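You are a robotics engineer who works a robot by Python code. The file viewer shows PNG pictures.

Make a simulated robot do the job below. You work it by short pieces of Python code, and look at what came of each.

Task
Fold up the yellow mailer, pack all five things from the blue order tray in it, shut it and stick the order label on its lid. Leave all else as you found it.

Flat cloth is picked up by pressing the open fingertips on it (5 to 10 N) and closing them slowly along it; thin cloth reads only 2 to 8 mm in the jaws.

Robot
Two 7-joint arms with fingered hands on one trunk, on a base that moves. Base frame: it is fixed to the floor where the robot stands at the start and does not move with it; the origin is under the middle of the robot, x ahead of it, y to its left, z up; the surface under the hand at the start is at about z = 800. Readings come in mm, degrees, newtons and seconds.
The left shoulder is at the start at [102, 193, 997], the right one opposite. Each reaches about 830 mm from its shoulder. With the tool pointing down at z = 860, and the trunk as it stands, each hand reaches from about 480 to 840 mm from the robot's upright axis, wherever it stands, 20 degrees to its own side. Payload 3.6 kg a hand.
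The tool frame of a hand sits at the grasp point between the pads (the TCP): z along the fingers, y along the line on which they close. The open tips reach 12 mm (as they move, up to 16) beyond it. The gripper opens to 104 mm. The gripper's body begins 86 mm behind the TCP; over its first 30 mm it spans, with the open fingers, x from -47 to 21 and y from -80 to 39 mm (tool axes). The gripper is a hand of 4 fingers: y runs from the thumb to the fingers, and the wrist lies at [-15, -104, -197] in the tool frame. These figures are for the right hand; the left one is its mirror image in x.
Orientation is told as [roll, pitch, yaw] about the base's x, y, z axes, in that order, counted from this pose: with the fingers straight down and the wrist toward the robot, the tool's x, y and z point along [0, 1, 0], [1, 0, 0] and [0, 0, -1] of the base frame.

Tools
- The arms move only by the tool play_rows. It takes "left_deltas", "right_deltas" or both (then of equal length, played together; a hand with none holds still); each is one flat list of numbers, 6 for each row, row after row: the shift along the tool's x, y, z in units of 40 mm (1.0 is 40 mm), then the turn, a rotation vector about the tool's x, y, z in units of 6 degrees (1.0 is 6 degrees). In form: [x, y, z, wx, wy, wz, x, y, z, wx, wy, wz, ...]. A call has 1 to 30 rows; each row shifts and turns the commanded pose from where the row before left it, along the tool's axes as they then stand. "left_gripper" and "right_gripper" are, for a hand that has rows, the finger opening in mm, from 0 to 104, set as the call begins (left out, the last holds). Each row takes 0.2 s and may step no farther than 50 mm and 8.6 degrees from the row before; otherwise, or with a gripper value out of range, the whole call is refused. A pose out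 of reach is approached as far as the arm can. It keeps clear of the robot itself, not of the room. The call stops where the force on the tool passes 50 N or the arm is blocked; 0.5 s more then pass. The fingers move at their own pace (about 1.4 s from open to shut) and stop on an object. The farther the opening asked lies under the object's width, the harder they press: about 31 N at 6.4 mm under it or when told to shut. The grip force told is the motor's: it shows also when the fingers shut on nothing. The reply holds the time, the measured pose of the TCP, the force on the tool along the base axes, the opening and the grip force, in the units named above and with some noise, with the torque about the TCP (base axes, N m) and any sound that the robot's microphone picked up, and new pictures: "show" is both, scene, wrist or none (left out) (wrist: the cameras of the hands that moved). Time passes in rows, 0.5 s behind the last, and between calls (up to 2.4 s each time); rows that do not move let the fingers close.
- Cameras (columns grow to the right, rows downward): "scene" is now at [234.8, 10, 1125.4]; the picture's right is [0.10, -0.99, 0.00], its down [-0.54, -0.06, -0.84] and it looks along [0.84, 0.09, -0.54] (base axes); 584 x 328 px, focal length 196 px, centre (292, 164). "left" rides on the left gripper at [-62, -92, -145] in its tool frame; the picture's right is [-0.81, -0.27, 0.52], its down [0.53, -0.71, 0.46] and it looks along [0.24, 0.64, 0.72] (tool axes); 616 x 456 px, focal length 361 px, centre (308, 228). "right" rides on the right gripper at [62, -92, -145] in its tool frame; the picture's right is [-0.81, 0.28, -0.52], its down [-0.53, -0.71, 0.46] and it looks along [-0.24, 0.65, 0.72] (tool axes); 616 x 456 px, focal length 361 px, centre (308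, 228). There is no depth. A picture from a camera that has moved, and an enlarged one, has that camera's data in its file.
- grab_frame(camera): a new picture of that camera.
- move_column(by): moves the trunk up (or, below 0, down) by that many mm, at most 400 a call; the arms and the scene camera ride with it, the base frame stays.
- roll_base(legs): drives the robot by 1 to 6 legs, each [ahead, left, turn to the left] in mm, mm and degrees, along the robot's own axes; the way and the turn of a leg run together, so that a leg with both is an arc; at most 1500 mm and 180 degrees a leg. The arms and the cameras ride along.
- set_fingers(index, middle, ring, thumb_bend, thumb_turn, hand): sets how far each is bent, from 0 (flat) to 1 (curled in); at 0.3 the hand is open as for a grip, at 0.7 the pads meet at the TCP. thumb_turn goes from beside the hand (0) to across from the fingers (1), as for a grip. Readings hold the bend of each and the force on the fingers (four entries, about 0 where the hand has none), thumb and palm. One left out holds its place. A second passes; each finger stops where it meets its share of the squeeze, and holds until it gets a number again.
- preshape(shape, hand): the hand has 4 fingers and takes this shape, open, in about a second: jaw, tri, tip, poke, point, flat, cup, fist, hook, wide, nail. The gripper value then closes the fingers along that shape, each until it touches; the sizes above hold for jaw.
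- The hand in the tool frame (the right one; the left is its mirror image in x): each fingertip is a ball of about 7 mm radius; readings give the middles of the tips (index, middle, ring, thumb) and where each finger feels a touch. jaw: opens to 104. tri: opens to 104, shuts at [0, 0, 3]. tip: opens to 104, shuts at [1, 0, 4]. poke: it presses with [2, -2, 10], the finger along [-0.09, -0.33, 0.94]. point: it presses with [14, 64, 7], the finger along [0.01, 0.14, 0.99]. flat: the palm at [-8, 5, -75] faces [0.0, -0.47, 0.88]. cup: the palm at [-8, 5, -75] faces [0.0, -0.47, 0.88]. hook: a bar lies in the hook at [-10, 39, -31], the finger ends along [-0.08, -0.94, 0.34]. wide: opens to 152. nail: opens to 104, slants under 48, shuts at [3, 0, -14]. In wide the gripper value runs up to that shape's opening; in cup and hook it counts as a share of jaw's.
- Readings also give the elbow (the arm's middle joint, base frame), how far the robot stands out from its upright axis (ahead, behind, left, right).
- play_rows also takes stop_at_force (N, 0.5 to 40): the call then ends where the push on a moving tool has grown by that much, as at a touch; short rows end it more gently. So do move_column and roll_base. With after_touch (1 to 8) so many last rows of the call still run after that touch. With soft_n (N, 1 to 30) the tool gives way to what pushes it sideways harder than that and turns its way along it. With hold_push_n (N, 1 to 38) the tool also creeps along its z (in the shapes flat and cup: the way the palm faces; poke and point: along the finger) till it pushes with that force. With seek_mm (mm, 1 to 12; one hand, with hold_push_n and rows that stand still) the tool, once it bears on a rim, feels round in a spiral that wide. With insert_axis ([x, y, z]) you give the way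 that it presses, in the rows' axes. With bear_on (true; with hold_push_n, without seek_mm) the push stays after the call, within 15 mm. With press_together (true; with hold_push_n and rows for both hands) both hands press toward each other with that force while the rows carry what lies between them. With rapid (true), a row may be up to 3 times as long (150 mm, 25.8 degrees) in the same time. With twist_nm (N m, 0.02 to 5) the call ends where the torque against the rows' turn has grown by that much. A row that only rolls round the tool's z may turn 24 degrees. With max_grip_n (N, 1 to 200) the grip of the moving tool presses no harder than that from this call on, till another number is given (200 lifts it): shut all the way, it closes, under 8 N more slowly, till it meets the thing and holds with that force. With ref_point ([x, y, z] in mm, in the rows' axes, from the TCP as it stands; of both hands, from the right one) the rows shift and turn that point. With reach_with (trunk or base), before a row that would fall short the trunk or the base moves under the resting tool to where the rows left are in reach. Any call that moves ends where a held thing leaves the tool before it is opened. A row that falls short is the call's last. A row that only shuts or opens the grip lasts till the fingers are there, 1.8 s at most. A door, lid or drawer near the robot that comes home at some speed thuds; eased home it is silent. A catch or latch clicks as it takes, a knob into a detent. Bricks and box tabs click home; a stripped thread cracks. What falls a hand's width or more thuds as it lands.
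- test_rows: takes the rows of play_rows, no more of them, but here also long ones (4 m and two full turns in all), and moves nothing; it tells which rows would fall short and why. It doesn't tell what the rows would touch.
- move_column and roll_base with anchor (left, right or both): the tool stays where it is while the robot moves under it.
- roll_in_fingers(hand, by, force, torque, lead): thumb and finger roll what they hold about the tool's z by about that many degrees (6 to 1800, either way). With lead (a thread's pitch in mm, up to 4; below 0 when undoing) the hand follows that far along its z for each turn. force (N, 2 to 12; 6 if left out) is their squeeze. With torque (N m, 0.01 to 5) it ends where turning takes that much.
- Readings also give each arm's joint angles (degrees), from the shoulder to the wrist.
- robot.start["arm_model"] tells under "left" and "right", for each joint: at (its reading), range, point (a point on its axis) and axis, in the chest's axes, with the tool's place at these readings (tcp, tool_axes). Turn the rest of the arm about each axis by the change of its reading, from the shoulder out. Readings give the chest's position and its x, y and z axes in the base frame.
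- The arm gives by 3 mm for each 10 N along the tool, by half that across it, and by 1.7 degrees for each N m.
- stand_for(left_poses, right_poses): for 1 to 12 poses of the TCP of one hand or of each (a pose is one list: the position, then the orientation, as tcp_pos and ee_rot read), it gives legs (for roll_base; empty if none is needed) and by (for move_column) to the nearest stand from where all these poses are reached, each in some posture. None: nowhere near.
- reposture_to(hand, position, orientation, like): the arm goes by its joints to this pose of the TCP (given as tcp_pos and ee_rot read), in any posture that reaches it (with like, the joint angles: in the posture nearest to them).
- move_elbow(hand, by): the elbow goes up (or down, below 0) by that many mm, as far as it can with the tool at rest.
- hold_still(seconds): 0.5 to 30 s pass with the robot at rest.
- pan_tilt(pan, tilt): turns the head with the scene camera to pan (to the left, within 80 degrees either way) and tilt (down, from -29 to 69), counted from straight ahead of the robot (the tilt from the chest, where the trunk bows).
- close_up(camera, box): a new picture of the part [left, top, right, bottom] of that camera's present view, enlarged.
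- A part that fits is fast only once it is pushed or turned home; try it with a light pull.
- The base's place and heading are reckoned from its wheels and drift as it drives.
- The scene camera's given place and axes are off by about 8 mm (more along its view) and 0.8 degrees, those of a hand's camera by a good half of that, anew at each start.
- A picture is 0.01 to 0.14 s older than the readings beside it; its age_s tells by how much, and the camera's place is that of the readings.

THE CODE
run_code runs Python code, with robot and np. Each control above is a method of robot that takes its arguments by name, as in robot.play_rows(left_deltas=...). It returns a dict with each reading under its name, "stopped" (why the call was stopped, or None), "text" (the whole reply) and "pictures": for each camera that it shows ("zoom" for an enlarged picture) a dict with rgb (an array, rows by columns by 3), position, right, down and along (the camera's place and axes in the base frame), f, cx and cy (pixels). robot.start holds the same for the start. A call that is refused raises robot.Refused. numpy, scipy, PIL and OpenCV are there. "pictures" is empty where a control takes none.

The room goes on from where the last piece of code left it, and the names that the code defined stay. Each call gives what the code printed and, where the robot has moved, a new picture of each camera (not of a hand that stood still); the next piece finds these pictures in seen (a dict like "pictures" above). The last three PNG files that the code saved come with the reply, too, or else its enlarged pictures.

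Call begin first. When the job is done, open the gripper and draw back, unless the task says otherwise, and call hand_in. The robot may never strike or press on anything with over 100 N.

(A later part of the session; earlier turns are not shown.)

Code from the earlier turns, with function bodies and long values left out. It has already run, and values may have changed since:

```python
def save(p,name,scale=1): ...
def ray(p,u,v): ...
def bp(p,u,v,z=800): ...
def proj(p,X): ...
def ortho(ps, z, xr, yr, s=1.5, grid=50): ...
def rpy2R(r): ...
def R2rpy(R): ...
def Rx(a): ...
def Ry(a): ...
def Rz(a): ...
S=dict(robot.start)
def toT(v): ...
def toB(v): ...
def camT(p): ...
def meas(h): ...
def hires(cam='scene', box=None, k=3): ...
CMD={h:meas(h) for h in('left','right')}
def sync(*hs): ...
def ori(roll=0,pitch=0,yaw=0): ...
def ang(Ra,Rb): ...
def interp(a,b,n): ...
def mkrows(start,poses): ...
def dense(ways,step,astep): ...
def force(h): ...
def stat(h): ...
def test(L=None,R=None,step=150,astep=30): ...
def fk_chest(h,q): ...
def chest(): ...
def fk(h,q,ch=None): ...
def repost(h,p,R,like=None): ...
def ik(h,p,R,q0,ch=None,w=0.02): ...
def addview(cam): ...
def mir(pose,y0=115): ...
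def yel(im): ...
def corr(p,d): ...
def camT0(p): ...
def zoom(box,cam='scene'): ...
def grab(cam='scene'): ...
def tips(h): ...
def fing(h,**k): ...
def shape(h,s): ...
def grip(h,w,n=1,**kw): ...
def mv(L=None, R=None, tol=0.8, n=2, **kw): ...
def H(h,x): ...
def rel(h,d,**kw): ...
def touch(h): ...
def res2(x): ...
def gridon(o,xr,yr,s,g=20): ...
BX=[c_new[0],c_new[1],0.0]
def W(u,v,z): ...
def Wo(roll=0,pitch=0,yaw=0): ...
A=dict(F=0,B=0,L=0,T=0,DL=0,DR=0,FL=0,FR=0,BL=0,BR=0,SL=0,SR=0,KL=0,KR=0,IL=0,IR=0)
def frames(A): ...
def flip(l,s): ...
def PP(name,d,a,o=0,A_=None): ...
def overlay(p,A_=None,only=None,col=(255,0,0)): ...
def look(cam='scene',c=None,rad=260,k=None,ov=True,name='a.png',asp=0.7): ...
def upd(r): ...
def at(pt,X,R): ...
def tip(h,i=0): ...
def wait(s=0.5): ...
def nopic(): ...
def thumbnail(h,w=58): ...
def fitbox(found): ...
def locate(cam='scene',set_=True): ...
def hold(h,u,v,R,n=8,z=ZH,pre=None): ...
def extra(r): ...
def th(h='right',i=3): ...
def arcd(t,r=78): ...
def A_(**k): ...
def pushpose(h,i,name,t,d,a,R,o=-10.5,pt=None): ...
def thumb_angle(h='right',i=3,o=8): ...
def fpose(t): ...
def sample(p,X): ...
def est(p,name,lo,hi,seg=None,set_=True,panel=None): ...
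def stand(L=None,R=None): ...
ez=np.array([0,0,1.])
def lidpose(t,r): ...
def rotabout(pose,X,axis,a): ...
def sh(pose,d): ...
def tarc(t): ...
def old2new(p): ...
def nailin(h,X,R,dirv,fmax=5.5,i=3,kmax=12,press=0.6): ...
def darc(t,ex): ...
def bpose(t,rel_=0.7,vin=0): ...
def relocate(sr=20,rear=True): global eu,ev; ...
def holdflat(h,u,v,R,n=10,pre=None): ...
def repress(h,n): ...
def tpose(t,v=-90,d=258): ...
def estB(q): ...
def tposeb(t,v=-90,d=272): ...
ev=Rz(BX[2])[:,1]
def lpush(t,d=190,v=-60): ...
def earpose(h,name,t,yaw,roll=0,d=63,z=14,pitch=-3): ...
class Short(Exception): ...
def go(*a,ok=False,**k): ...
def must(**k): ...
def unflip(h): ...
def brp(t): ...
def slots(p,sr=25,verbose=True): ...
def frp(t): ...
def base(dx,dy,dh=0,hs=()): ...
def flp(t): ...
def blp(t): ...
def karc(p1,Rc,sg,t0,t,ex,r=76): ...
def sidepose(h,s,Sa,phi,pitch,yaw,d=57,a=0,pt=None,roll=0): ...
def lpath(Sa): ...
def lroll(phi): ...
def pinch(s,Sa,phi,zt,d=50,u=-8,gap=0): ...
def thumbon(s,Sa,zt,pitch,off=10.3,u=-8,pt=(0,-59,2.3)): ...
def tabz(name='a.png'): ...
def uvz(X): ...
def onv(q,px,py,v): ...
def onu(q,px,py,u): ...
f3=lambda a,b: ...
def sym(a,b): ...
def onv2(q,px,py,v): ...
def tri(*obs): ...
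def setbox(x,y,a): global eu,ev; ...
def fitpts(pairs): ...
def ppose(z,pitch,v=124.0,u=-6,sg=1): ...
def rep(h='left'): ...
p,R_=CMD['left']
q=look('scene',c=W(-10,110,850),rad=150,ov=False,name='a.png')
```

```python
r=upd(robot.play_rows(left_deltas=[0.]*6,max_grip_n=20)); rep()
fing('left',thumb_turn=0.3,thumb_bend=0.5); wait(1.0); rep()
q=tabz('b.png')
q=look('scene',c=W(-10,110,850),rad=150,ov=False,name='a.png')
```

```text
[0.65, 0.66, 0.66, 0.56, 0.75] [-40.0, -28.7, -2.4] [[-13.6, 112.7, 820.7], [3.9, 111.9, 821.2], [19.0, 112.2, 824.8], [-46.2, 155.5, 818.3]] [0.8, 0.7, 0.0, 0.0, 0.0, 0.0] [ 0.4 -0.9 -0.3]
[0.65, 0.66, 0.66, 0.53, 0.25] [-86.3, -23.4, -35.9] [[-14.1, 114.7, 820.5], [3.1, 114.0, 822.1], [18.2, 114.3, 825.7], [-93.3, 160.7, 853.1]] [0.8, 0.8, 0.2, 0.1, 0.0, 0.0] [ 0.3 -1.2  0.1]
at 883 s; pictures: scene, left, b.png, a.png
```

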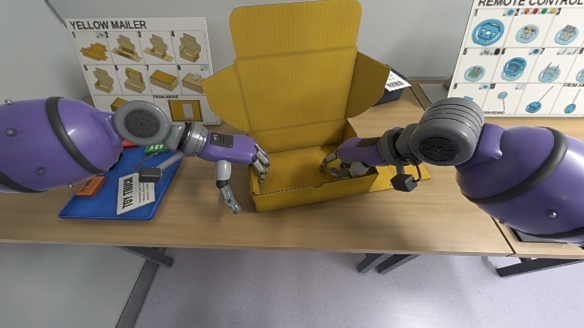

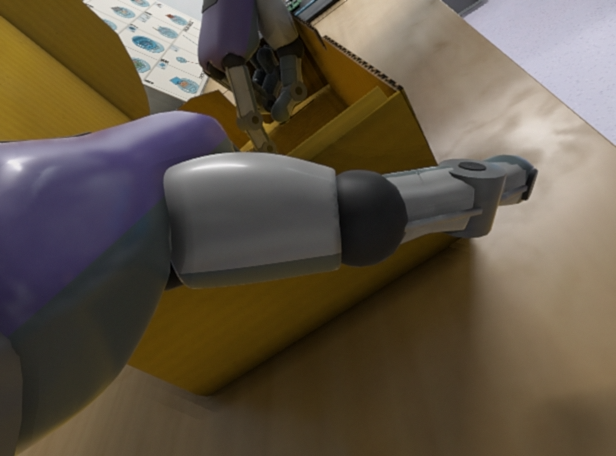

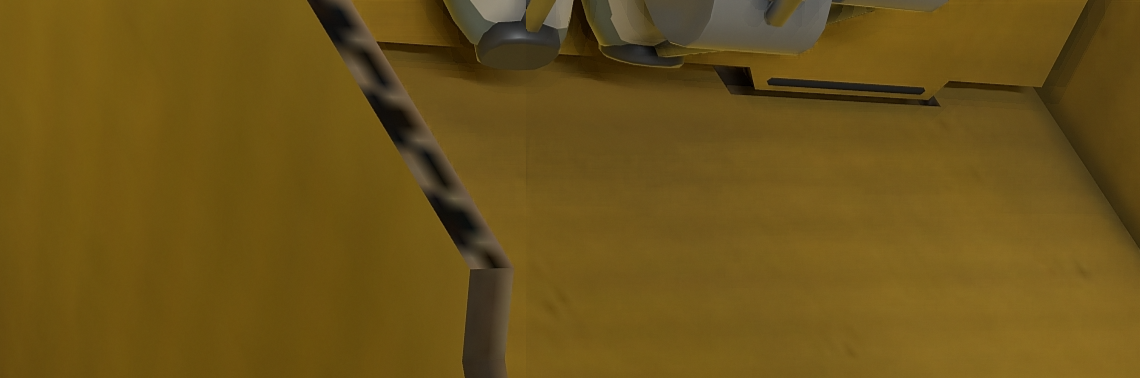

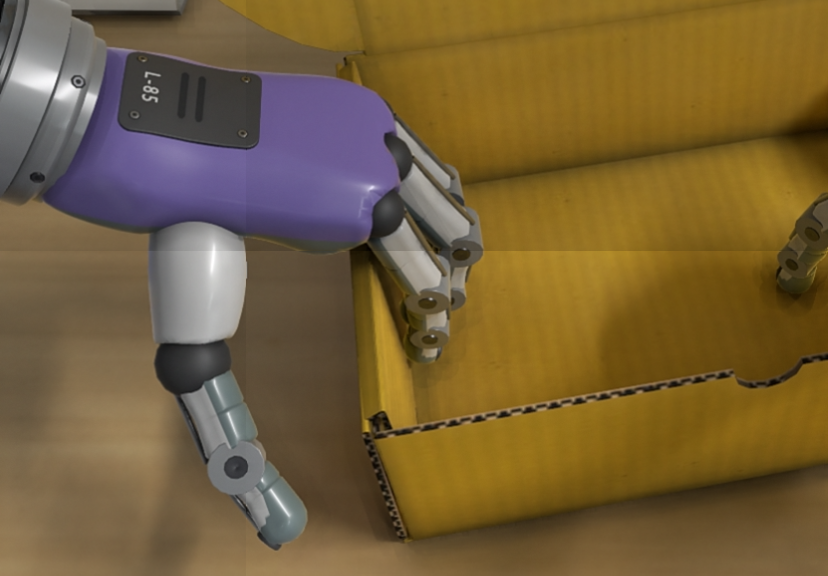

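```python
tp=tip('left',1).copy()
def fpose(z,pitch=-17,v=115.3,u=4,sg=1): return at(tp,W(u,sg*v,z),Wo(0,pitch,-90*sg))
mv(L=fpose(823),step=3,astep=3,n=1); rep()
for z in (820,817,814,811):
    r=go(L=fpose(z),step=1.5,keep=True,quiet=True); rep(); print('   ',S.get('left_touch'))
    if force('left')[2]>12: break
q=tabz('b.png')
```

```text
L p[648.9 238.5 821.7] rpy[  0.  -16.9 -77.6] err[ 0.7  1.4 -0.8] 0.2d F[ 2.4 -5.9  0.2] w79.2 ff[4.9, 0.9, 0.6, 0.0, 0.0, 0.1]
[0.64, 0.66, 0.66, 0.44, 0.39] [-84.4, -24.2, -33.5] [[-13.1, 115.8, 820.7], [5.0, 116.5, 822.2], [20.1, 117.6, 825.7], [-90.9, 162.8, 846.7]] [4.9, 0.9, 0.6, 0.0, 0.0, 0.1] [ 2.4 -5.9  0.2]
[0.64, 0.66, 0.66, 0.51, 0.24] [-85.9, -23.8, -35.5] [[-12.7, 114.9, 819.7], [4.8, 115.5, 821.1], [19.8, 116.6, 824.6], [-92.6, 162.1, 847.5]] [6.4, 0.9, 0.5, 0.1, 0.0, 0.1] [ 2.  -5.4  5.3]
    [[-10.4, 22.2, -56.3], [11.1, 7.1, 3.0], [26.9, 8.4, -2.2], None]
[0.64, 0.66, 0.66, 0.42, 0.19] [-83.8, -23.7, -33.4] [[-12.2, 113.9, 818.1], [5.3, 114.5, 819.5], [20.4, 115.7, 823.0], [-90.1, 160.2, 844.0]] [6.3, 0.6, 0.3, 0.1, 0.0, 0.0] [ 2.2 -5.4  5.4]
    [[-9.9, 23.3, -58.0], [11.8, 6.9, 1.9], [26.9, 6.9, -1.2], None]
[0.64, 0.66, 0.66, 0.55, 0.34] [-84.6, -22.8, -35.5] [[-11.9, 114.3, 817.6], [4.9, 114.7, 819.6], [20.7, 116.1, 822.6], [-90.7, 160.3, 845.6]] [10.2, 0.6, 0.2, 0.0, 0.1, 0.0] [ 1.8 -7.1  9.8]
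    [[-10.2, 22.6, -59.3], [11.2, 6.4, 1.5], [26.7, 8.0, -1.8], None]
[0.64, 0.66, 0.66, 0.55, 0.25] [-84.8, -23.5, -36.3] [[-13.2, 113.5, 813.5], [4.1, 115.3, 813.9], [19.4, 115.3, 818.5], [-92.2, 160.2, 842.4]] [10.4, 0.5, 0.4, 0.0, 0.0, 0.0] [ 3.  -9.5  9.6]
    [[-9.8, 22.5, -62.4], [10.4, 5.5, 1.6], None, None]
at 888 s; pictures: scene, right, left, b.png
```

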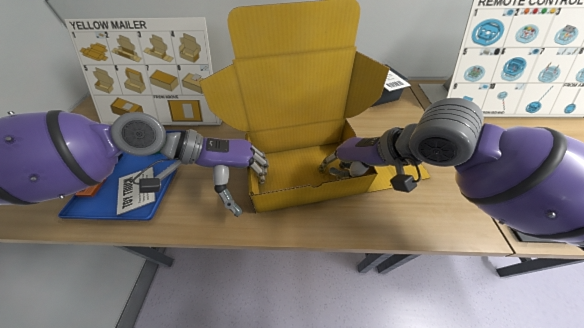

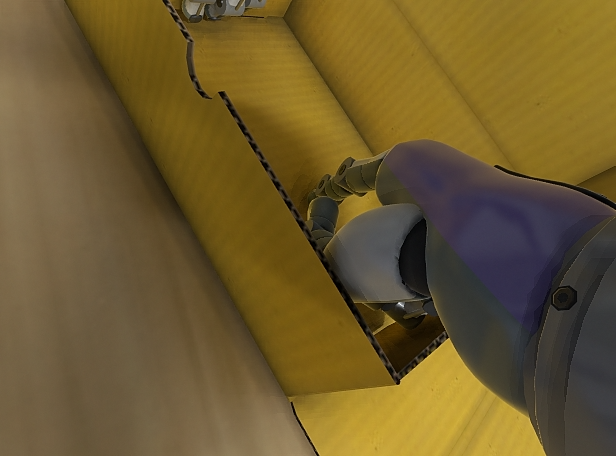

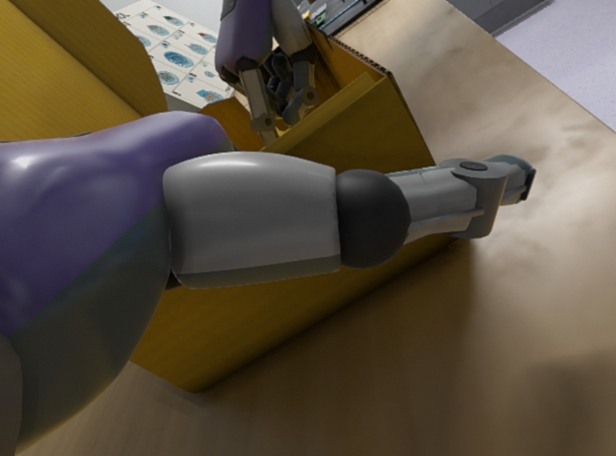

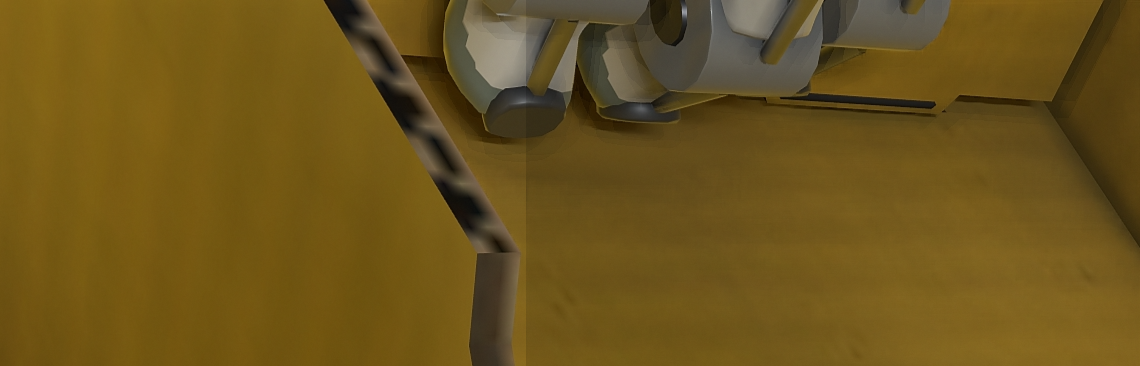

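```python
go(L=fpose(830,-12,114),step=3,astep=3); rep()
for b in (0.71,0.76,0.81,0.86):
    sync('left'); p,R_=CMD['left']; go(L=(p-ev*6.5,R_),keep=True,quiet=True,step=4)
    fing('left',index=b,middle=b,ring=b); wait(0.6)
    print(S['left_fingertips'][:3]); rep()
    tp=tip('left',1).copy(); zt=uvz(tips('left')[1])[2]
    mv(L=fpose(zt,-12,113),step=3,n=1); rep()
q=tabz('b.png')
q=look('scene',c=W(0,0,820),rad=250,ov=True,name='a.png')
```

```text
L p[649.  238.9 825.7] rpy[ -0.1 -12.8 -77.8] err[ 0.5  3.1 -5. ] 0.8d F[ 0.6 -1.4 -1.2] w81.1 ff[0.3, 0.9, 0.5, 0.1, 0.0, 0.0]
  !! short ['left']
[0.64, 0.65, 0.66, 0.55, 0.25] [-84.8, -23.5, -36.3] [[-11.9, 116.1, 823.7], [4.7, 117.4, 825.2], [20.4, 116.3, 828.8], [-91.0, 161.6, 856.0]] [0.3, 0.9, 0.5, 0.1, 0.0, 0.0] [ 0.6 -1.4 -1.2]
[[-4.5, 3.7, 2.8], [12.0, 3.2, 3.0], [26.5, 5.4, -1.2]]
[0.71, 0.71, 0.71, 0.55, 0.25] [-84.8, -23.5, -36.3] [[-12.6, 116.8, 825.3], [3.9, 117.2, 825.0], [18.4, 116.0, 829.5], [-92.7, 152.4, 857.5]] [1.4, 2.8, 0.0, 0.0, 0.0, 0.0] [ 1.  -4.   0.7]
L p[648.6 224.9 826.8] rpy[ -0.2 -11.8 -77.4] err[-1.6 -0.3 -0.5] 0.4d F[ 0.8 -0.9  1.2] w77.2 ff[1.1, 0.0, 0.0, 0.0, 0.0, 0.0]
[0.71, 0.71, 0.71, 0.55, 0.25] [-84.8, -23.5, -36.3] [[-15.1, 114.2, 824.5], [1.0, 111.8, 825.1], [17.1, 112.7, 828.9], [-94.4, 146.9, 857.8]] [1.1, 0.0, 0.0, 0.0, 0.0, 0.0] [ 0.8 -0.9  1.2]
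[[-5.1, -6.5, -5.0], [10.0, -6.9, -5.0], [24.9, -5.8, -10.0]]
[0.76, 0.76, 0.76, 0.55, 0.25] [-84.8, -23.5, -36.3] [[-14.1, 116.5, 831.2], [1.0, 116.9, 831.0], [15.9, 116.9, 836.1], [-93.7, 139.5, 858.6]] [1.3, 1.5, 1.2, 0.0, 0.0, 0.0] [ 0.3 -3.8  0.1]
L p[654.3 214.5 827.2] rpy[ -0.3 -12.2 -77.5] err[-0.3  0.2 -0.3] 0.4d F[-1.  -0.4  0. ] w71.7 ff[0.1, 1.1, 0.0, 0.1, 0.1, 0.1]
[0.76, 0.76, 0.76, 0.55, 0.25] [-84.8, -23.5, -36.3] [[-11.8, 113.0, 832.3], [3.4, 114.8, 829.8], [19.2, 111.9, 836.5], [-90.9, 135.9, 858.1]] [0.1, 1.1, 0.0, 0.1, 0.1, 0.1] [-1.  -0.4  0. ]
[[-5.2, -13.0, -16.3], [10.0, -8.1, -8.3], [25.4, -11.8, -20.2]]
[0.81, 0.77, 0.81, 0.52, 0.19] [-83.3, -23.9, -35.0] [[-12.7, 115.6, 840.6], [2.4, 108.8, 833.8], [17.9, 114.9, 844.5], [-90.5, 131.3, 856.7]] [1.6, 0.0, 1.7, 0.1, 7.0, 0.1] [-3.6  1.9 -0.3]
L p[654.5 211.1 826.4] rpy[ -0.2 -12.3 -77.7] err[-0.5 -1.5 -1. ] 0.4d F[-2.6 -6.9  0.7] w66.2 ff[4.3, 0.0, 7.1, 0.1, 6.7, 0.0]
[0.81, 0.77, 0.81, 0.52, 0.19] [-83.7, -22.8, -35.2] [[-12.2, 118.2, 839.6], [3.2, 111.7, 832.7], [19.1, 117.9, 845.3], [-90.4, 131.9, 856.2]] [4.3, 0.0, 7.1, 0.1, 6.7, 0.0] [-2.6 -6.9  0.7]
[[-3.7, -13.7, -23.6], [9.9, -13.0, -17.5], [23.8, -14.8, -26.0]]
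[0.84, 0.81, 0.83, 0.5, 0.19] [-84.7, -26.6, -34.7] [[-9.2, 116.9, 846.1], [4.4, 114.9, 840.3], [18.3, 118.3, 848.2], [-90.0, 132.6, 854.2]] [4.5, 0.1, 4.8, 0.1, 10.0, 0.0] [-4.1 -1.5  0. ]
L p[655.8 205.  826.1] rpy[ -0.1 -12.  -77.6] err[-0.7 -1.   0.2] 0.1d F[-3.6  3.   0.1] w68.1 ff[3.3, 0.0, 3.8, 0.0, 10.7, 0.0]
[0.85, 0.81, 0.83, 0.49, 0.19] [-84.7, -28.0, -35.9] [[-9.4, 116.4, 847.2], [3.1, 112.2, 840.5], [17.3, 116.7, 848.8], [-91.5, 130.6, 855.5]] [3.3, 0.0, 3.8, 0.0, 10.7, 0.0] [-3.6  3.   0.1]
at 906 s; pictures: scene, right, left, b.png, a.png
```

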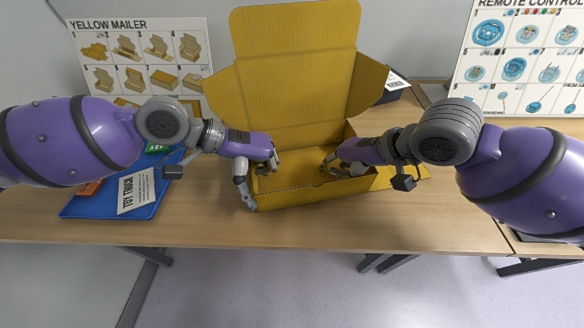

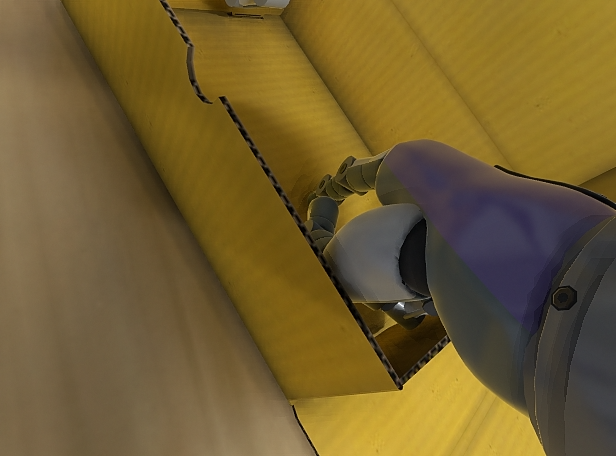

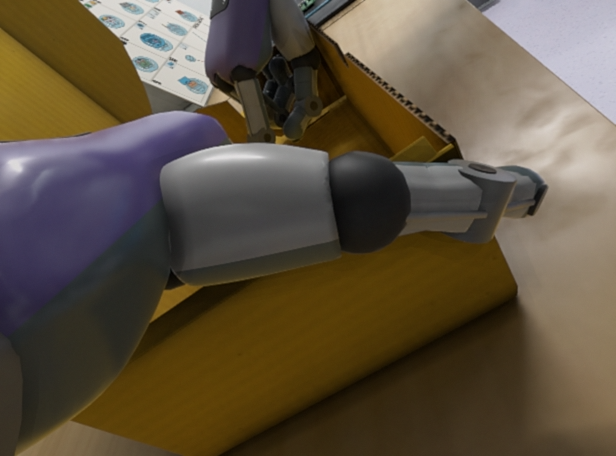

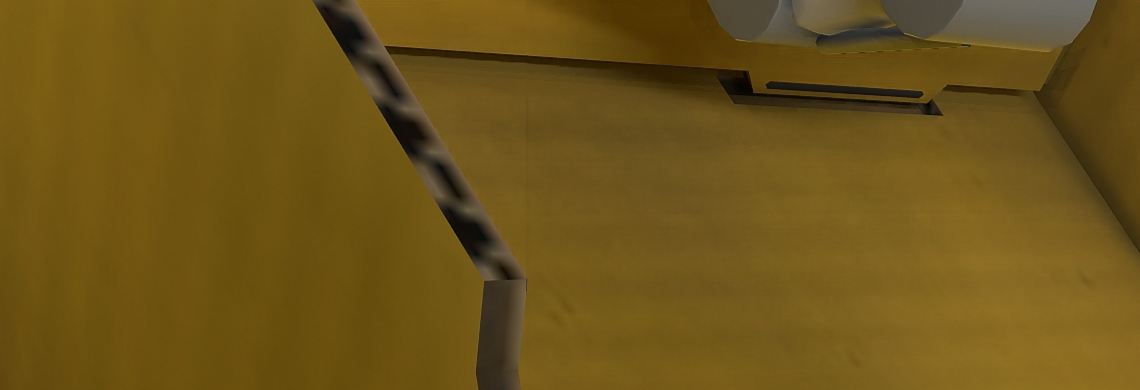

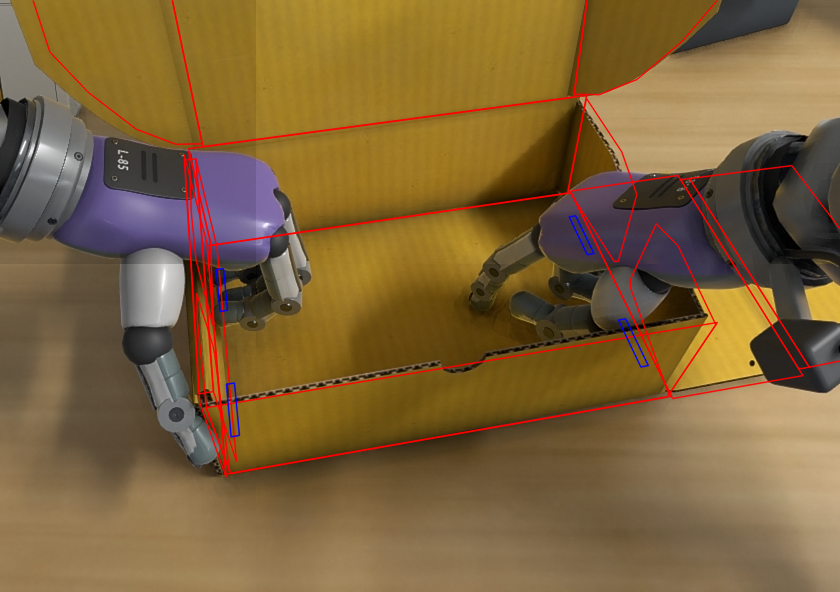

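```python
fing('left',thumb_bend=0.44); rep()
tp=tip('left',0).copy()
for z,pt_ in ((845,-16),(841,-20),(837,-20),(833,-20),(829,-20),(826,-20),(823,-20)):
    r=go(L=fpose(z,pt_,115.8,-9.5),step=2,astep=3,keep=True,quiet=True); rep(); print('   ',S.get('left_touch'))
    if S['left_finger forces'][5]>3 or force('left')[2]>14: break
q=tabz('b.png')
```

```text
[0.86, 0.86, 0.83, 0.4, 0.12] [-91.2, -31.0, -42.9] [[-8.7, 115.6, 852.2], [3.4, 113.2, 854.4], [18.4, 114.3, 850.6], [-97.3, 129.8, 862.8]] [6.4, 0.1, 0.0, 0.1, 2.8, 0.0] [-1.1 -3.6  0.7]
[0.86, 0.86, 0.83, 0.39, 0.1] [-94.2, -28.2, -45.3] [[-9.4, 114.6, 847.0], [3.8, 113.6, 849.1], [18.7, 114.4, 845.2], [-99.8, 129.1, 859.9]] [1.5, 0.1, 0.0, 0.0, 2.9, 0.1] [0.2 1.7 1.2]
    [[-6.1, -23.1, -25.2], None, None, [-77.0, -26.2, -58.9]]
[0.86, 0.86, 0.83, 0.39, 0.09] [-94.2, -28.2, -45.3] [[-7.9, 114.4, 842.8], [4.1, 111.9, 845.3], [19.1, 112.4, 841.4], [-99.5, 128.1, 854.6]] [1.4, 0.1, 0.1, 0.0, 1.9, 0.0] [-0.5  0.6  1.3]
    [[-6.6, -23.4, -27.1], None, None, [-77.8, -24.7, -57.6]]
[0.86, 0.86, 0.83, 0.39, 0.09] [-94.2, -28.2, -45.3] [[-8.0, 111.8, 837.5], [4.7, 111.4, 840.4], [19.6, 111.9, 836.5], [-98.9, 127.9, 849.9]] [1.4, 0.0, 0.1, 0.0, 2.5, 0.0] [-0.8  1.6  1.5]
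    [[-5.2, -22.5, -25.5], None, None, [-77.2, -26.2, -58.1]]
[0.86, 0.86, 0.83, 0.4, 0.1] [-92.6, -27.8, -45.2] [[-8.7, 114.7, 833.8], [5.0, 112.9, 837.0], [20.0, 113.4, 833.2], [-96.9, 128.9, 846.5]] [1.9, 0.0, 0.1, 0.0, 1.8, 0.0] [0.7 0.7 0.9]
    [[-5.6, -22.4, -26.6], None, None, [-77.2, -26.0, -57.9]]
[0.86, 0.86, 0.83, 0.39, 0.09] [-93.5, -29.2, -45.7] [[-9.4, 111.9, 831.4], [3.3, 111.3, 832.9], [18.2, 111.7, 829.0], [-99.6, 128.8, 842.5]] [1.7, 0.0, 0.0, 0.0, 2.3, 0.1] [-1.   0.6  1.7]
    [[-6.1, -22.9, -26.9], None, None, [-77.3, -26.3, -58.3]]
[0.86, 0.86, 0.83, 0.39, 0.09] [-93.1, -27.6, -46.4] [[-10.6, 112.1, 827.5], [3.2, 111.8, 830.8], [18.2, 112.3, 827.0], [-99.2, 128.0, 841.5]] [0.9, 0.0, 0.0, 0.0, 2.5, 0.0] [-1.   1.   1.3]
    [[-6.0, -23.2, -27.3], None, None, [-77.2, -24.9, -58.5]]
[0.86, 0.86, 0.83, 0.39, 0.1] [-92.5, -27.8, -45.2] [[-10.0, 114.3, 825.9], [2.7, 113.2, 828.7], [17.6, 113.6, 824.8], [-99.1, 129.2, 838.3]] [1.5, 0.1, 0.0, 0.0, 3.0, 2.2] [0.2 1.3 4.8]
    [[-6.1, -21.3, -25.6], None, None, [-27.0, -14.8, -84.6]]
at 913 s; pictures: scene, right, left, b.png
```

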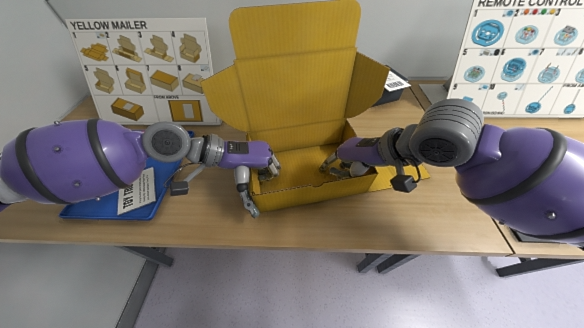

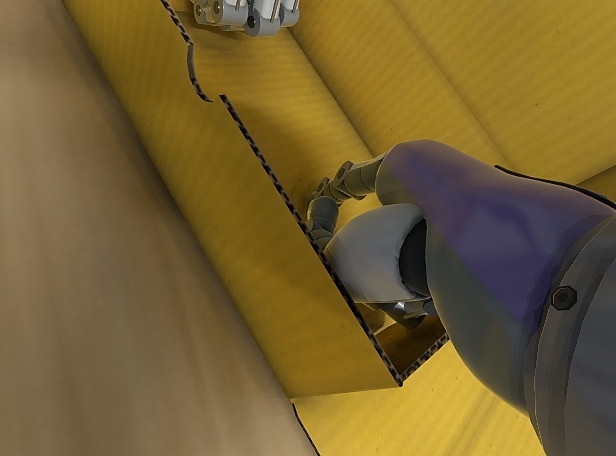

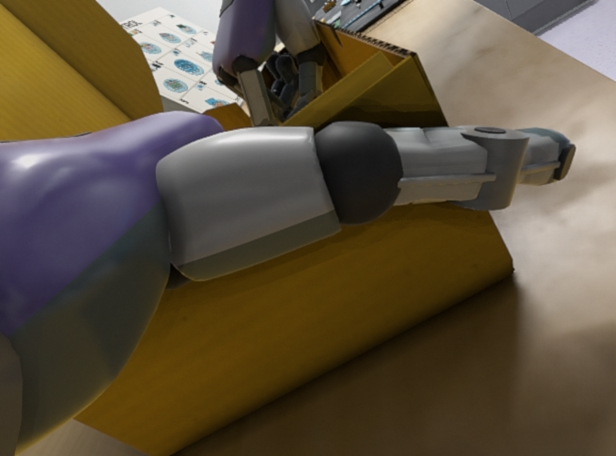

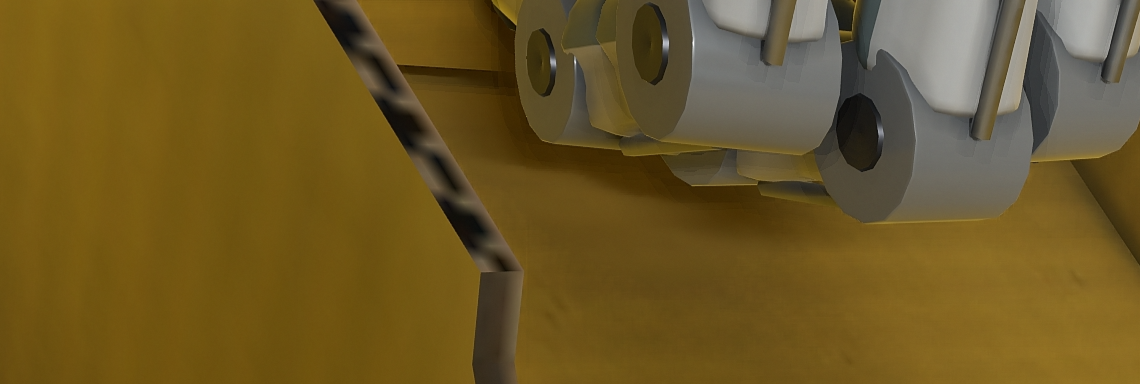

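```python
r=mv(L=fpose(827,-20,118.3,-9.5),step=1.5,keep=True,n=1); rep()
q=tabz('b.png')
q=look('scene',c=W(-35,115,810),rad=70,ov=False,name='a.png')
```

```text
>> stopped in row 1 (left hand): the held thing left the tool; the commanded pose is now the measured one
Traceback (most recent call last):
  File "code124", line 1, in <module>
    r=mv(L=fpose(827,-20,118.3,-9.5),step=1.5,keep=True,n=1); rep()
  File "code17", line 10, in mv
    r=go(L=tg.get('left'),R=tg.get('right'),quiet=True)
  File "code77", line 7, in go
    if not ok and ('out of reach' in r['text'] or (r['stopped'] and 'stop_at_force' not in k and 'twist_nm' not in k)): raise Short(str(r['stopped'])+extra(r))
                                                                                                                        ^^^^^^^^^^^^^^^^^^^^^^^^^^^^^^^^^^^^^^^
Short: stopped in row 1 (left hand): the held thing left the tool; the commanded pose is now the measured onestopped in row 1 (left hand): the held thing left the tool; the commanded pose is now the measured one
at 916 s; pictures: scene, right
```

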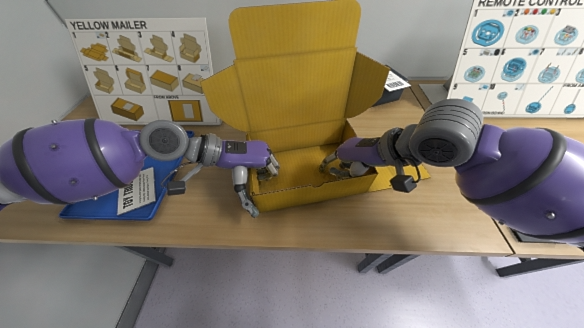

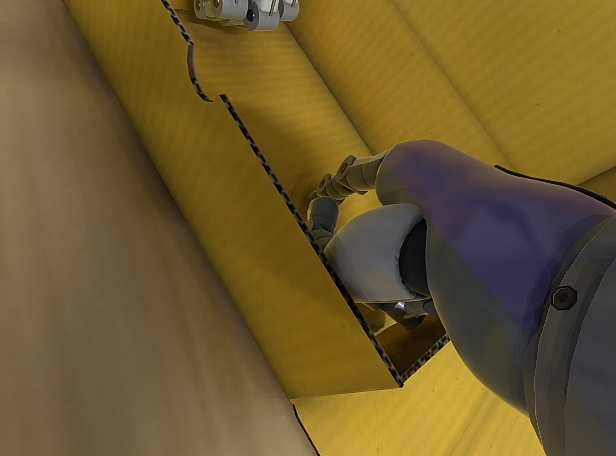

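```python
sync('left'); rep()
q=tabz('b.png')
q=look('scene',c=W(-35,115,810),rad=70,ov=False,name='a.png')
```

```text
[0.86, 0.86, 0.83, 0.44, 0.17] [-94.0, -22.8, -47.7] [[-9.2, 115.4, 827.6], [4.1, 114.7, 828.5], [19.1, 116.0, 825.1], [-98.9, 129.4, 842.3]] [1.7, 0.4, 0.1, 0.1, 0.1, 0.1] [ 1.3 -1.4 -0.4]
at 916 s; pictures: b.png, a.png
```

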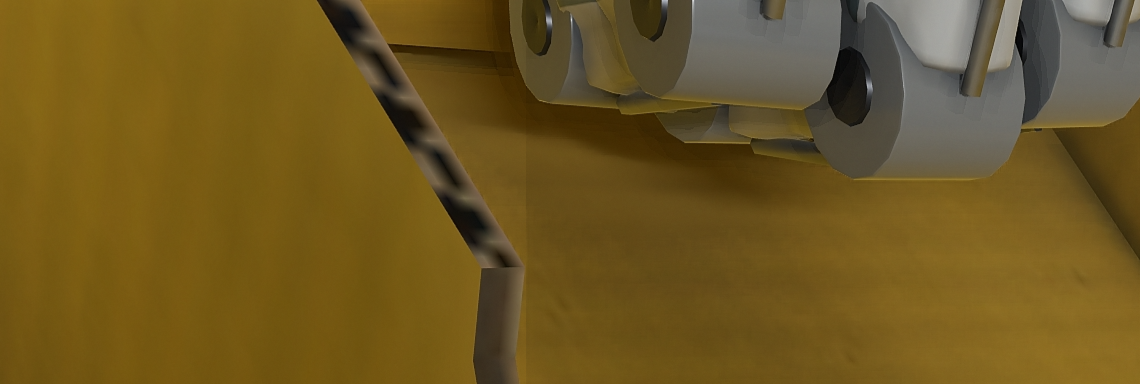

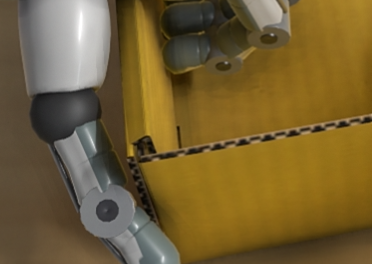

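```python
p,R_=meas('left'); CMD['left']=(p,R_)
ims=[]
for k in range(1,10):
    r=go(L=(p-ez*2.2*k,R_),keep=True,step=2.2,quiet=True,ok=True)
    print(k,uvz(tips('left')[0]),force('left'),S['left_finger forces'],extra(r))
    if 'click' in r['text'] or force('left')[2]>36 or r['stopped']: break
q=tabz('b.png')
q=look('scene',c=W(-35,115,810),rad=70,ov=False,name='a.png')
```

```text
1 [ -9.  114.  826.6] [-1.  -2.6  0.7] [0.0, 1.0, 0.1, 0.0, 0.0, 1.1] 
2 [-10.1 116.7 824.2] [ 0.5 -3.4  5. ] [3.0, 0.0, 0.0, 0.0, 0.1, 4.5] 
3 [ -9.7 115.  826.1] [-1.2 -3.   9.3] [1.0, 0.1, 0.0, 0.1, 0.1, 9.5] 
4 [ -8.6 116.3 824.1] [-1.1 -3.8 11.4] [1.1, 0.0, 0.0, 0.0, 0.0, 12.5] 
5 [ -9.1 116.9 822.5] [-0.3 -5.9 15.3] [2.0, 0.0, 0.1, 0.0, 0.1, 14.5] 
6 [ -9.  115.3 824.8] [-1.7 -3.8 15.7] [0.2, 0.0, 0.1, 0.0, 0.2, 16.5] 
  >> heard: click, click
7 [ -9.2 115.4 823.6] [-1.1 -4.5 20.5] [0.2, 0.0, 0.0, 0.0, 0.2, 20.9] heard: click, click
at 921 s; pictures: scene, left, b.png, a.png
```

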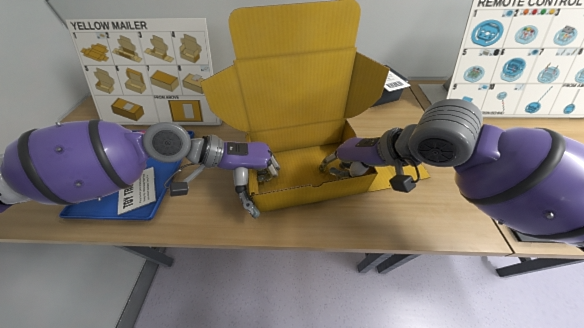

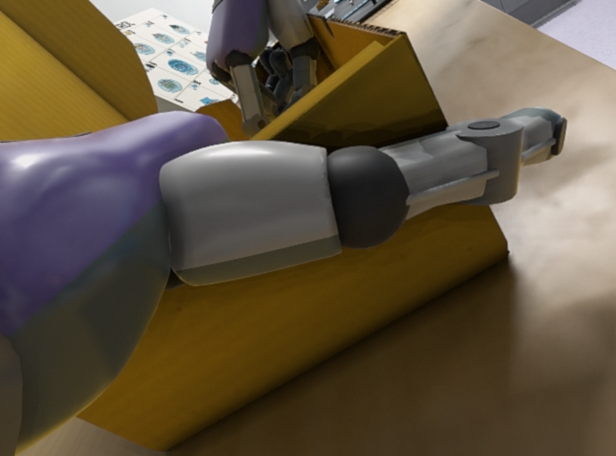

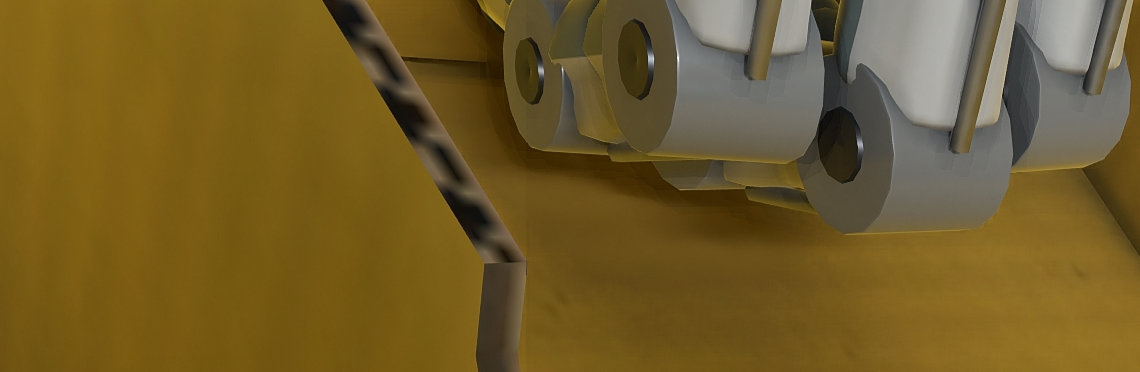

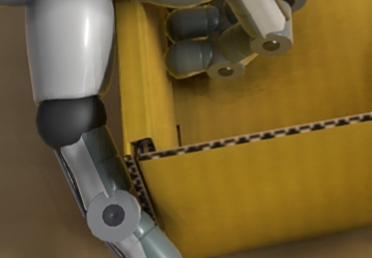

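```python
p,R_=CMD['left']
r=go(L=(p-ez*5,R_),keep=True,step=2.5,ok=True); print(extra(r))
r=go(L=(p+ez*16,R_),keep=True,step=5,ok=True); print(extra(r))
fing('left',index=0.7,middle=0.7,ring=0.7,thumb_bend=0.25); wait(0.5); rep()
sync('left'); p,R_=CMD['left']
r=go(L=[(p+ez*30+ev*5,R_),(p+ez*120+ev*10,R_)],ok=True,step=15); print(extra(r))
q=tabz('b.png')
q=look('scene',c=W(0,0,820),rad=250,ov=True,name='a.png')
```

```text
L p[659.9 202.  799.9] rpy[  0.9 -18.7 -77.4] err[ 1.3  0.2 15. ] 1.6d F[-1.6 -6.4 28.4] w77.2 ff[0.4, 0.1, 0.0, 0.1, 0.6, 29.3]
  !! short ['left']

L p[659.2 201.2 799.5] rpy[ -0.1 -19.9 -77.8] err[ 0.5 -0.6 -6.4] 0.5d F[ -0.9 -10.5  17.5] w77.1 ff[0.5, 0.0, 0.1, 0.1, 0.0, 18.5]

[0.8, 0.76, 0.73, 0.37, 0.14] [-104.1, -39.4, -67.2] [[-9.3, 107.3, 809.8], [5.8, 97.5, 810.4], [22.8, 92.5, 810.2], [-109.0, 152.7, 850.4]] [6.3, 5.5, 5.0, 0.0, 0.0, 4.6] [-0.8 -1.4 20.1]
  >> stopped in row 4 (left hand): the held thing left the tool; the commanded pose is now the measured one
L p[656.1 204.1 811.2] rpy[ -0.5 -21.4 -77.7] err[  -0.4   -7.6 -110.5] 0.8d F[0.4 0.2 0.5] w105.3 ff[0.0, 0.0, 0.0, 0.0, 0.0, 0.0]
stopped in row 4 (left hand): the held thing left the tool; the commanded pose is now the measured one
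at 925 s; pictures: scene, left, b.png, a.png
```

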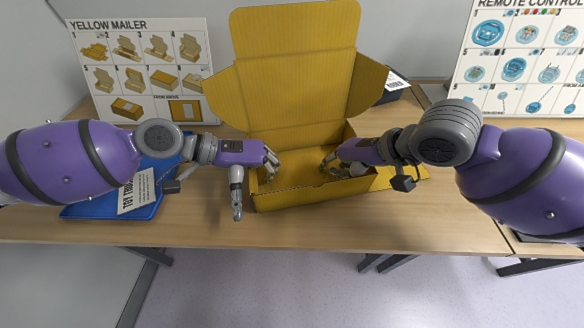

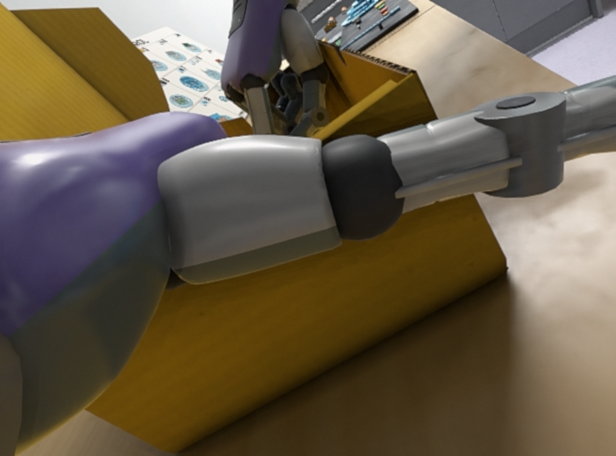

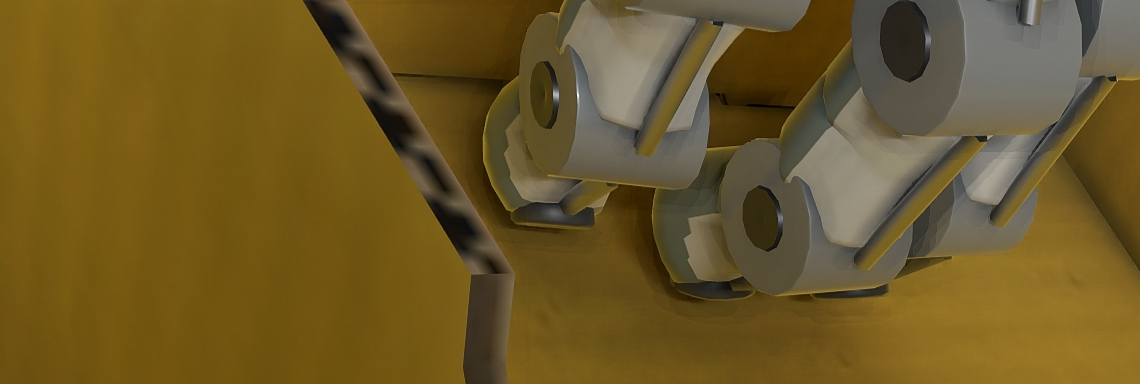

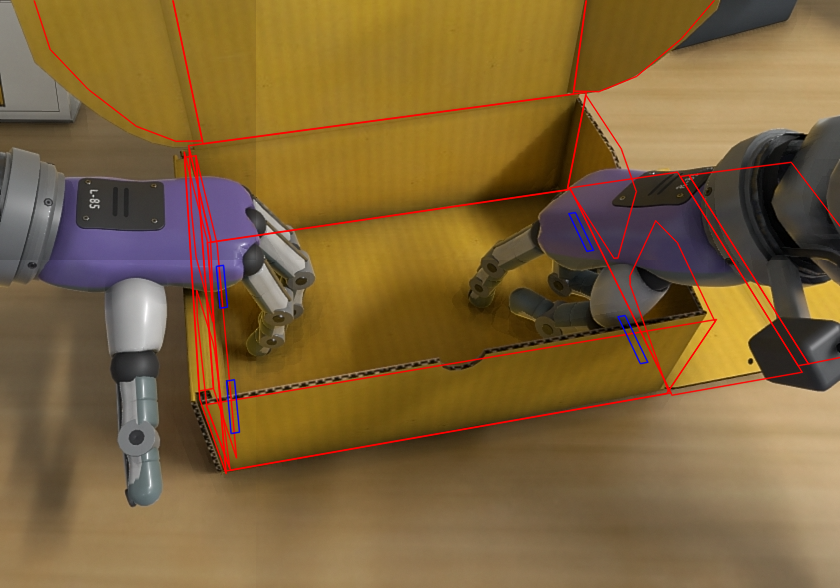

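```python
sync('left'); p,R_=CMD['left']
r=go(L=[(p+ez*30,R_),(p+ez*130+ev*10,R_)],ok=True,step=15); print(extra(r))
q=tabz('b.png')
q=look('scene',c=W(20,0,850),rad=330,ov=True,name='a.png')
```

```text
L p[655.1 214.  944.3] rpy[ -0.5 -21.4 -77.7] err[1.1 0.1 3.1] 0.0d F[-0.  -0.8 -0.4] w112.8 ff[0.1, 0.0, 0.0, 0.0, 0.1, 0.0]
at 927 s; pictures: scene, left, b.png, a.png
```

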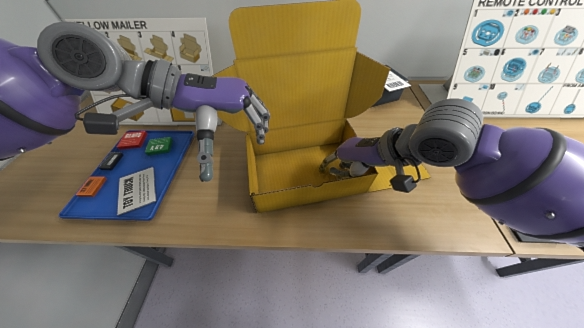

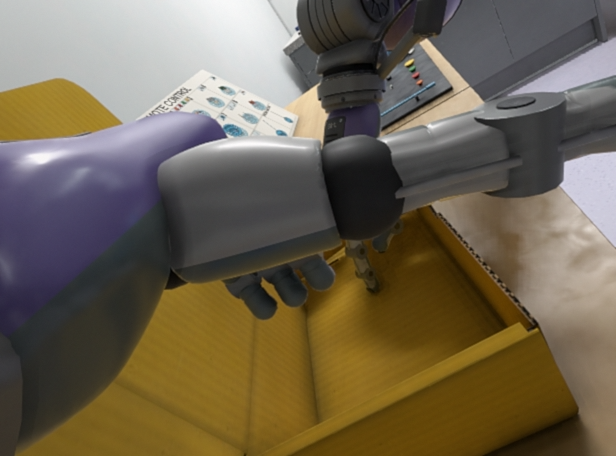

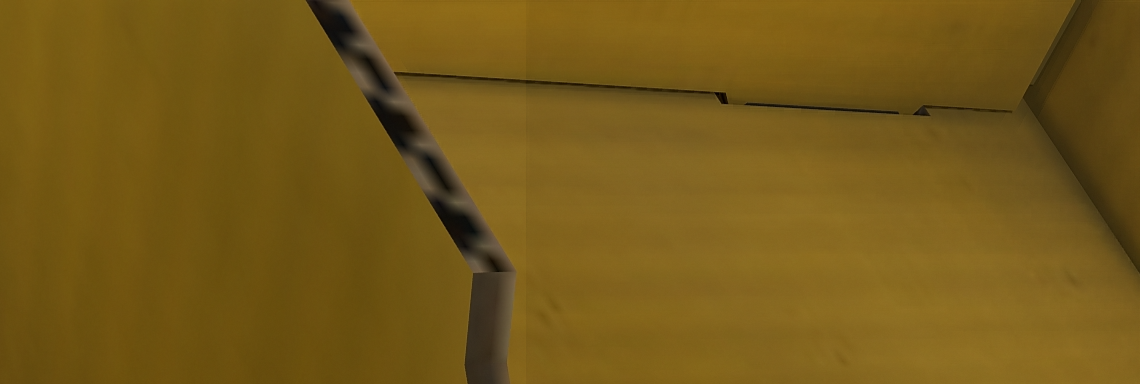

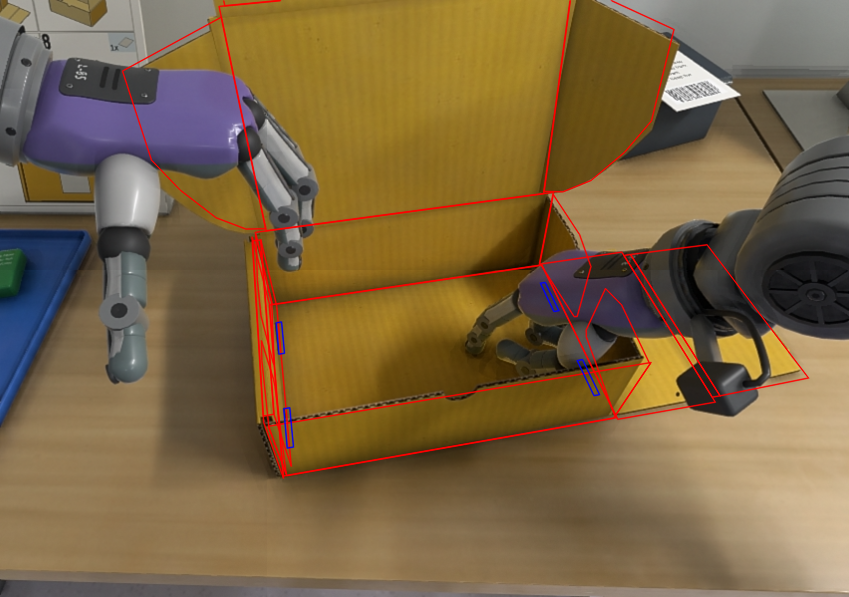

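```python
A.update(F=90,B=90)
shape('left','jaw'); r=grip('left',60,4,max_grip_n=15); print(S['left_bend'])
mv(L=[ppose(925,0,123.5,-5),ppose(852,0,123.5,-5)],n=1)
r=grip('left',0,6,max_grip_n=15); rep()
sync('right'); p,R_=CMD['right']
go(R=[(p+ez*25,R_),(p+ez*110,R_)],step=20)
q=look('scene',c=W(0,0,820),rad=250,ov=True,name='a.png')
```

```text
[0.47, 0.47, 0.47, 0.48, 1.0]
  !! short ['left']
L p[653.2 232.1 855. ] rpy[  0.3   0.2 -77.8] err[ 1.5 -0.3  0. ] 0.4d F[ 0.4 -0.4  0.8] w58.9 ff[0.1, 0.0, 0.0, 0.0, 0.0, 0.0]
[0.7, 0.71, 0.7, 0.65, 1.0] [0.5, -14.5, 2.7] [[-10.9, 118.2, 850.8], [8.0, 118.1, 852.0], [24.1, 118.1, 853.6], [-2.8, 137.8, 852.4]] [7.3, 2.5, 3.7, 0.2, 14.6, 0.0] [ 0.1  1.  -0.3]
R p[660.4  19.7 906.1] rpy[ 0.   5.1 45.7] err[  2.6  -3.  -14.9] 3.0d F[ 0.1  0.  -0.3] w96.1 ff[0.0, 0.0, 0.0, 0.0, 0.0, 0.0]
  !! short ['right']
at 938 s; pictures: scene, right, left, a.png
```

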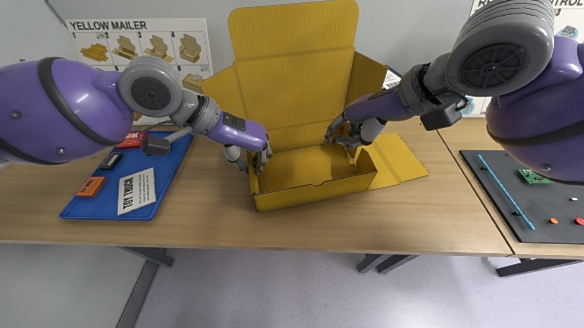

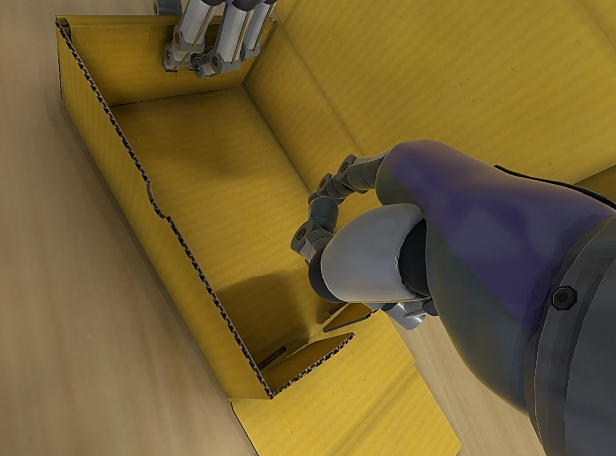

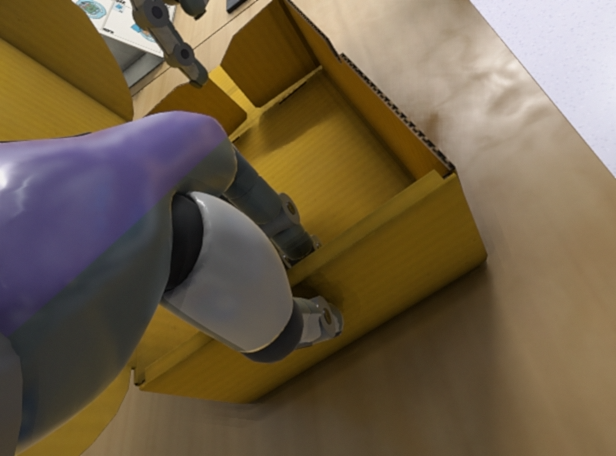

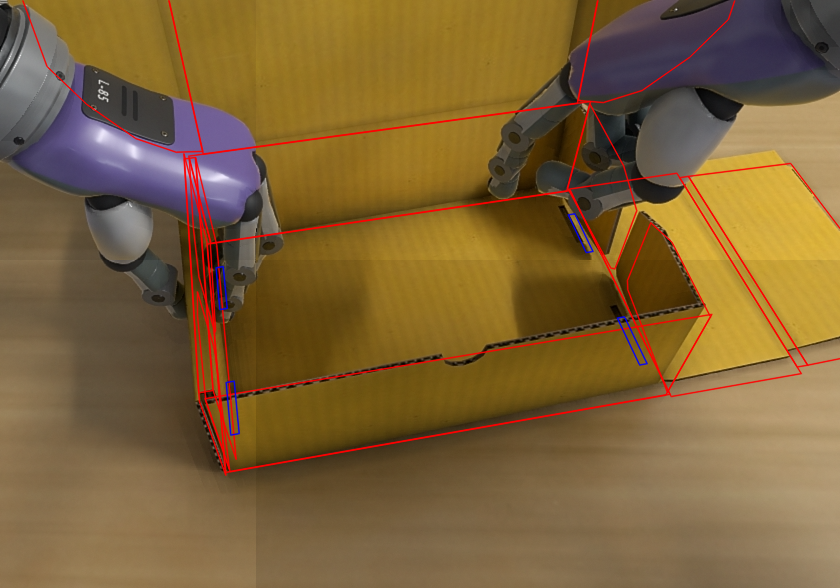

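```python
setbox(*fitpts([((-80.5,128),bp(q,222,470,800)),((-80.5,-127.5),bp(q,666,381,800))]))
Rh=ori(0,-20,20)
mv(R=[(meas('right')[0]+[-20,0,50],meas('right')[1]),(np.array([560,-120,1000.]),Rh)],n=1)
def movebox(h,x,y,a,n=6,dz=0):
    sync(h); p,R_=CMD[h]; ws=[]
    for t in np.linspace(0,1,n+1)[1:]:
        da=(a-BX[2])*t; c=np.array([BX[0],BX[1],0]); c2=c+t*np.array([x-BX[0],y-BX[1],0])
        ws.append((c2+Rz(da)@(p-c)+ez*dz,Rz(da)@R_))
    r=mv(**H(h,ws),step=8,astep=2,n=1); setbox(x,y,a)
movebox('left',657,114,-1)
q=look('scene',c=W(0,0,820),rad=300,ov=True,name='a.png')
```

```text
res [[-0.0, 0.2], [0.0, -0.2]]
BX [687.2 115.4  13.8]
  >> right hand out of reach, approached as far as the arm can: row 6 (row 6: joint 4 at its end (1 is at the shoulder); short by 13.0 mm and 3.0 degrees)
  !! short ['right']
Traceback (most recent call last):
  File "code130", line 3, in <module>
    mv(R=[(meas('right')[0]+[-20,0,50],meas('right')[1]),(np.array([560,-120,1000.]),Rh)],n=1)
    ~~^^^^^^^^^^^^^^^^^^^^^^^^^^^^^^^^^^^^^^^^^^^^^^^^^^^^^^^^^^^^^^^^^^^^^^^^^^^^^^^^^^^^^^^^
  File "code17", line 4, in mv
    r=go(L=L,R=R,quiet=True,**kw)
  File "code77", line 7, in go
    if not ok and ('out of reach' in r['text'] or (r['stopped'] and 'stop_at_force' not in k and 'twist_nm' not in k)): raise Short(str(r['stopped'])+extra(r))
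                                                                                                                        ^^^^^^^^^^^^^^^^^^^^^^^^^^^^^^^^^^^^^^^
Short: Noneright hand out of reach, approached as far as the arm can: row 6 (row 6: joint 4 at its end (1 is at the shoulder); short by 13.0 mm and 3.0 degrees)
at 940 s; pictures: scene, right
```

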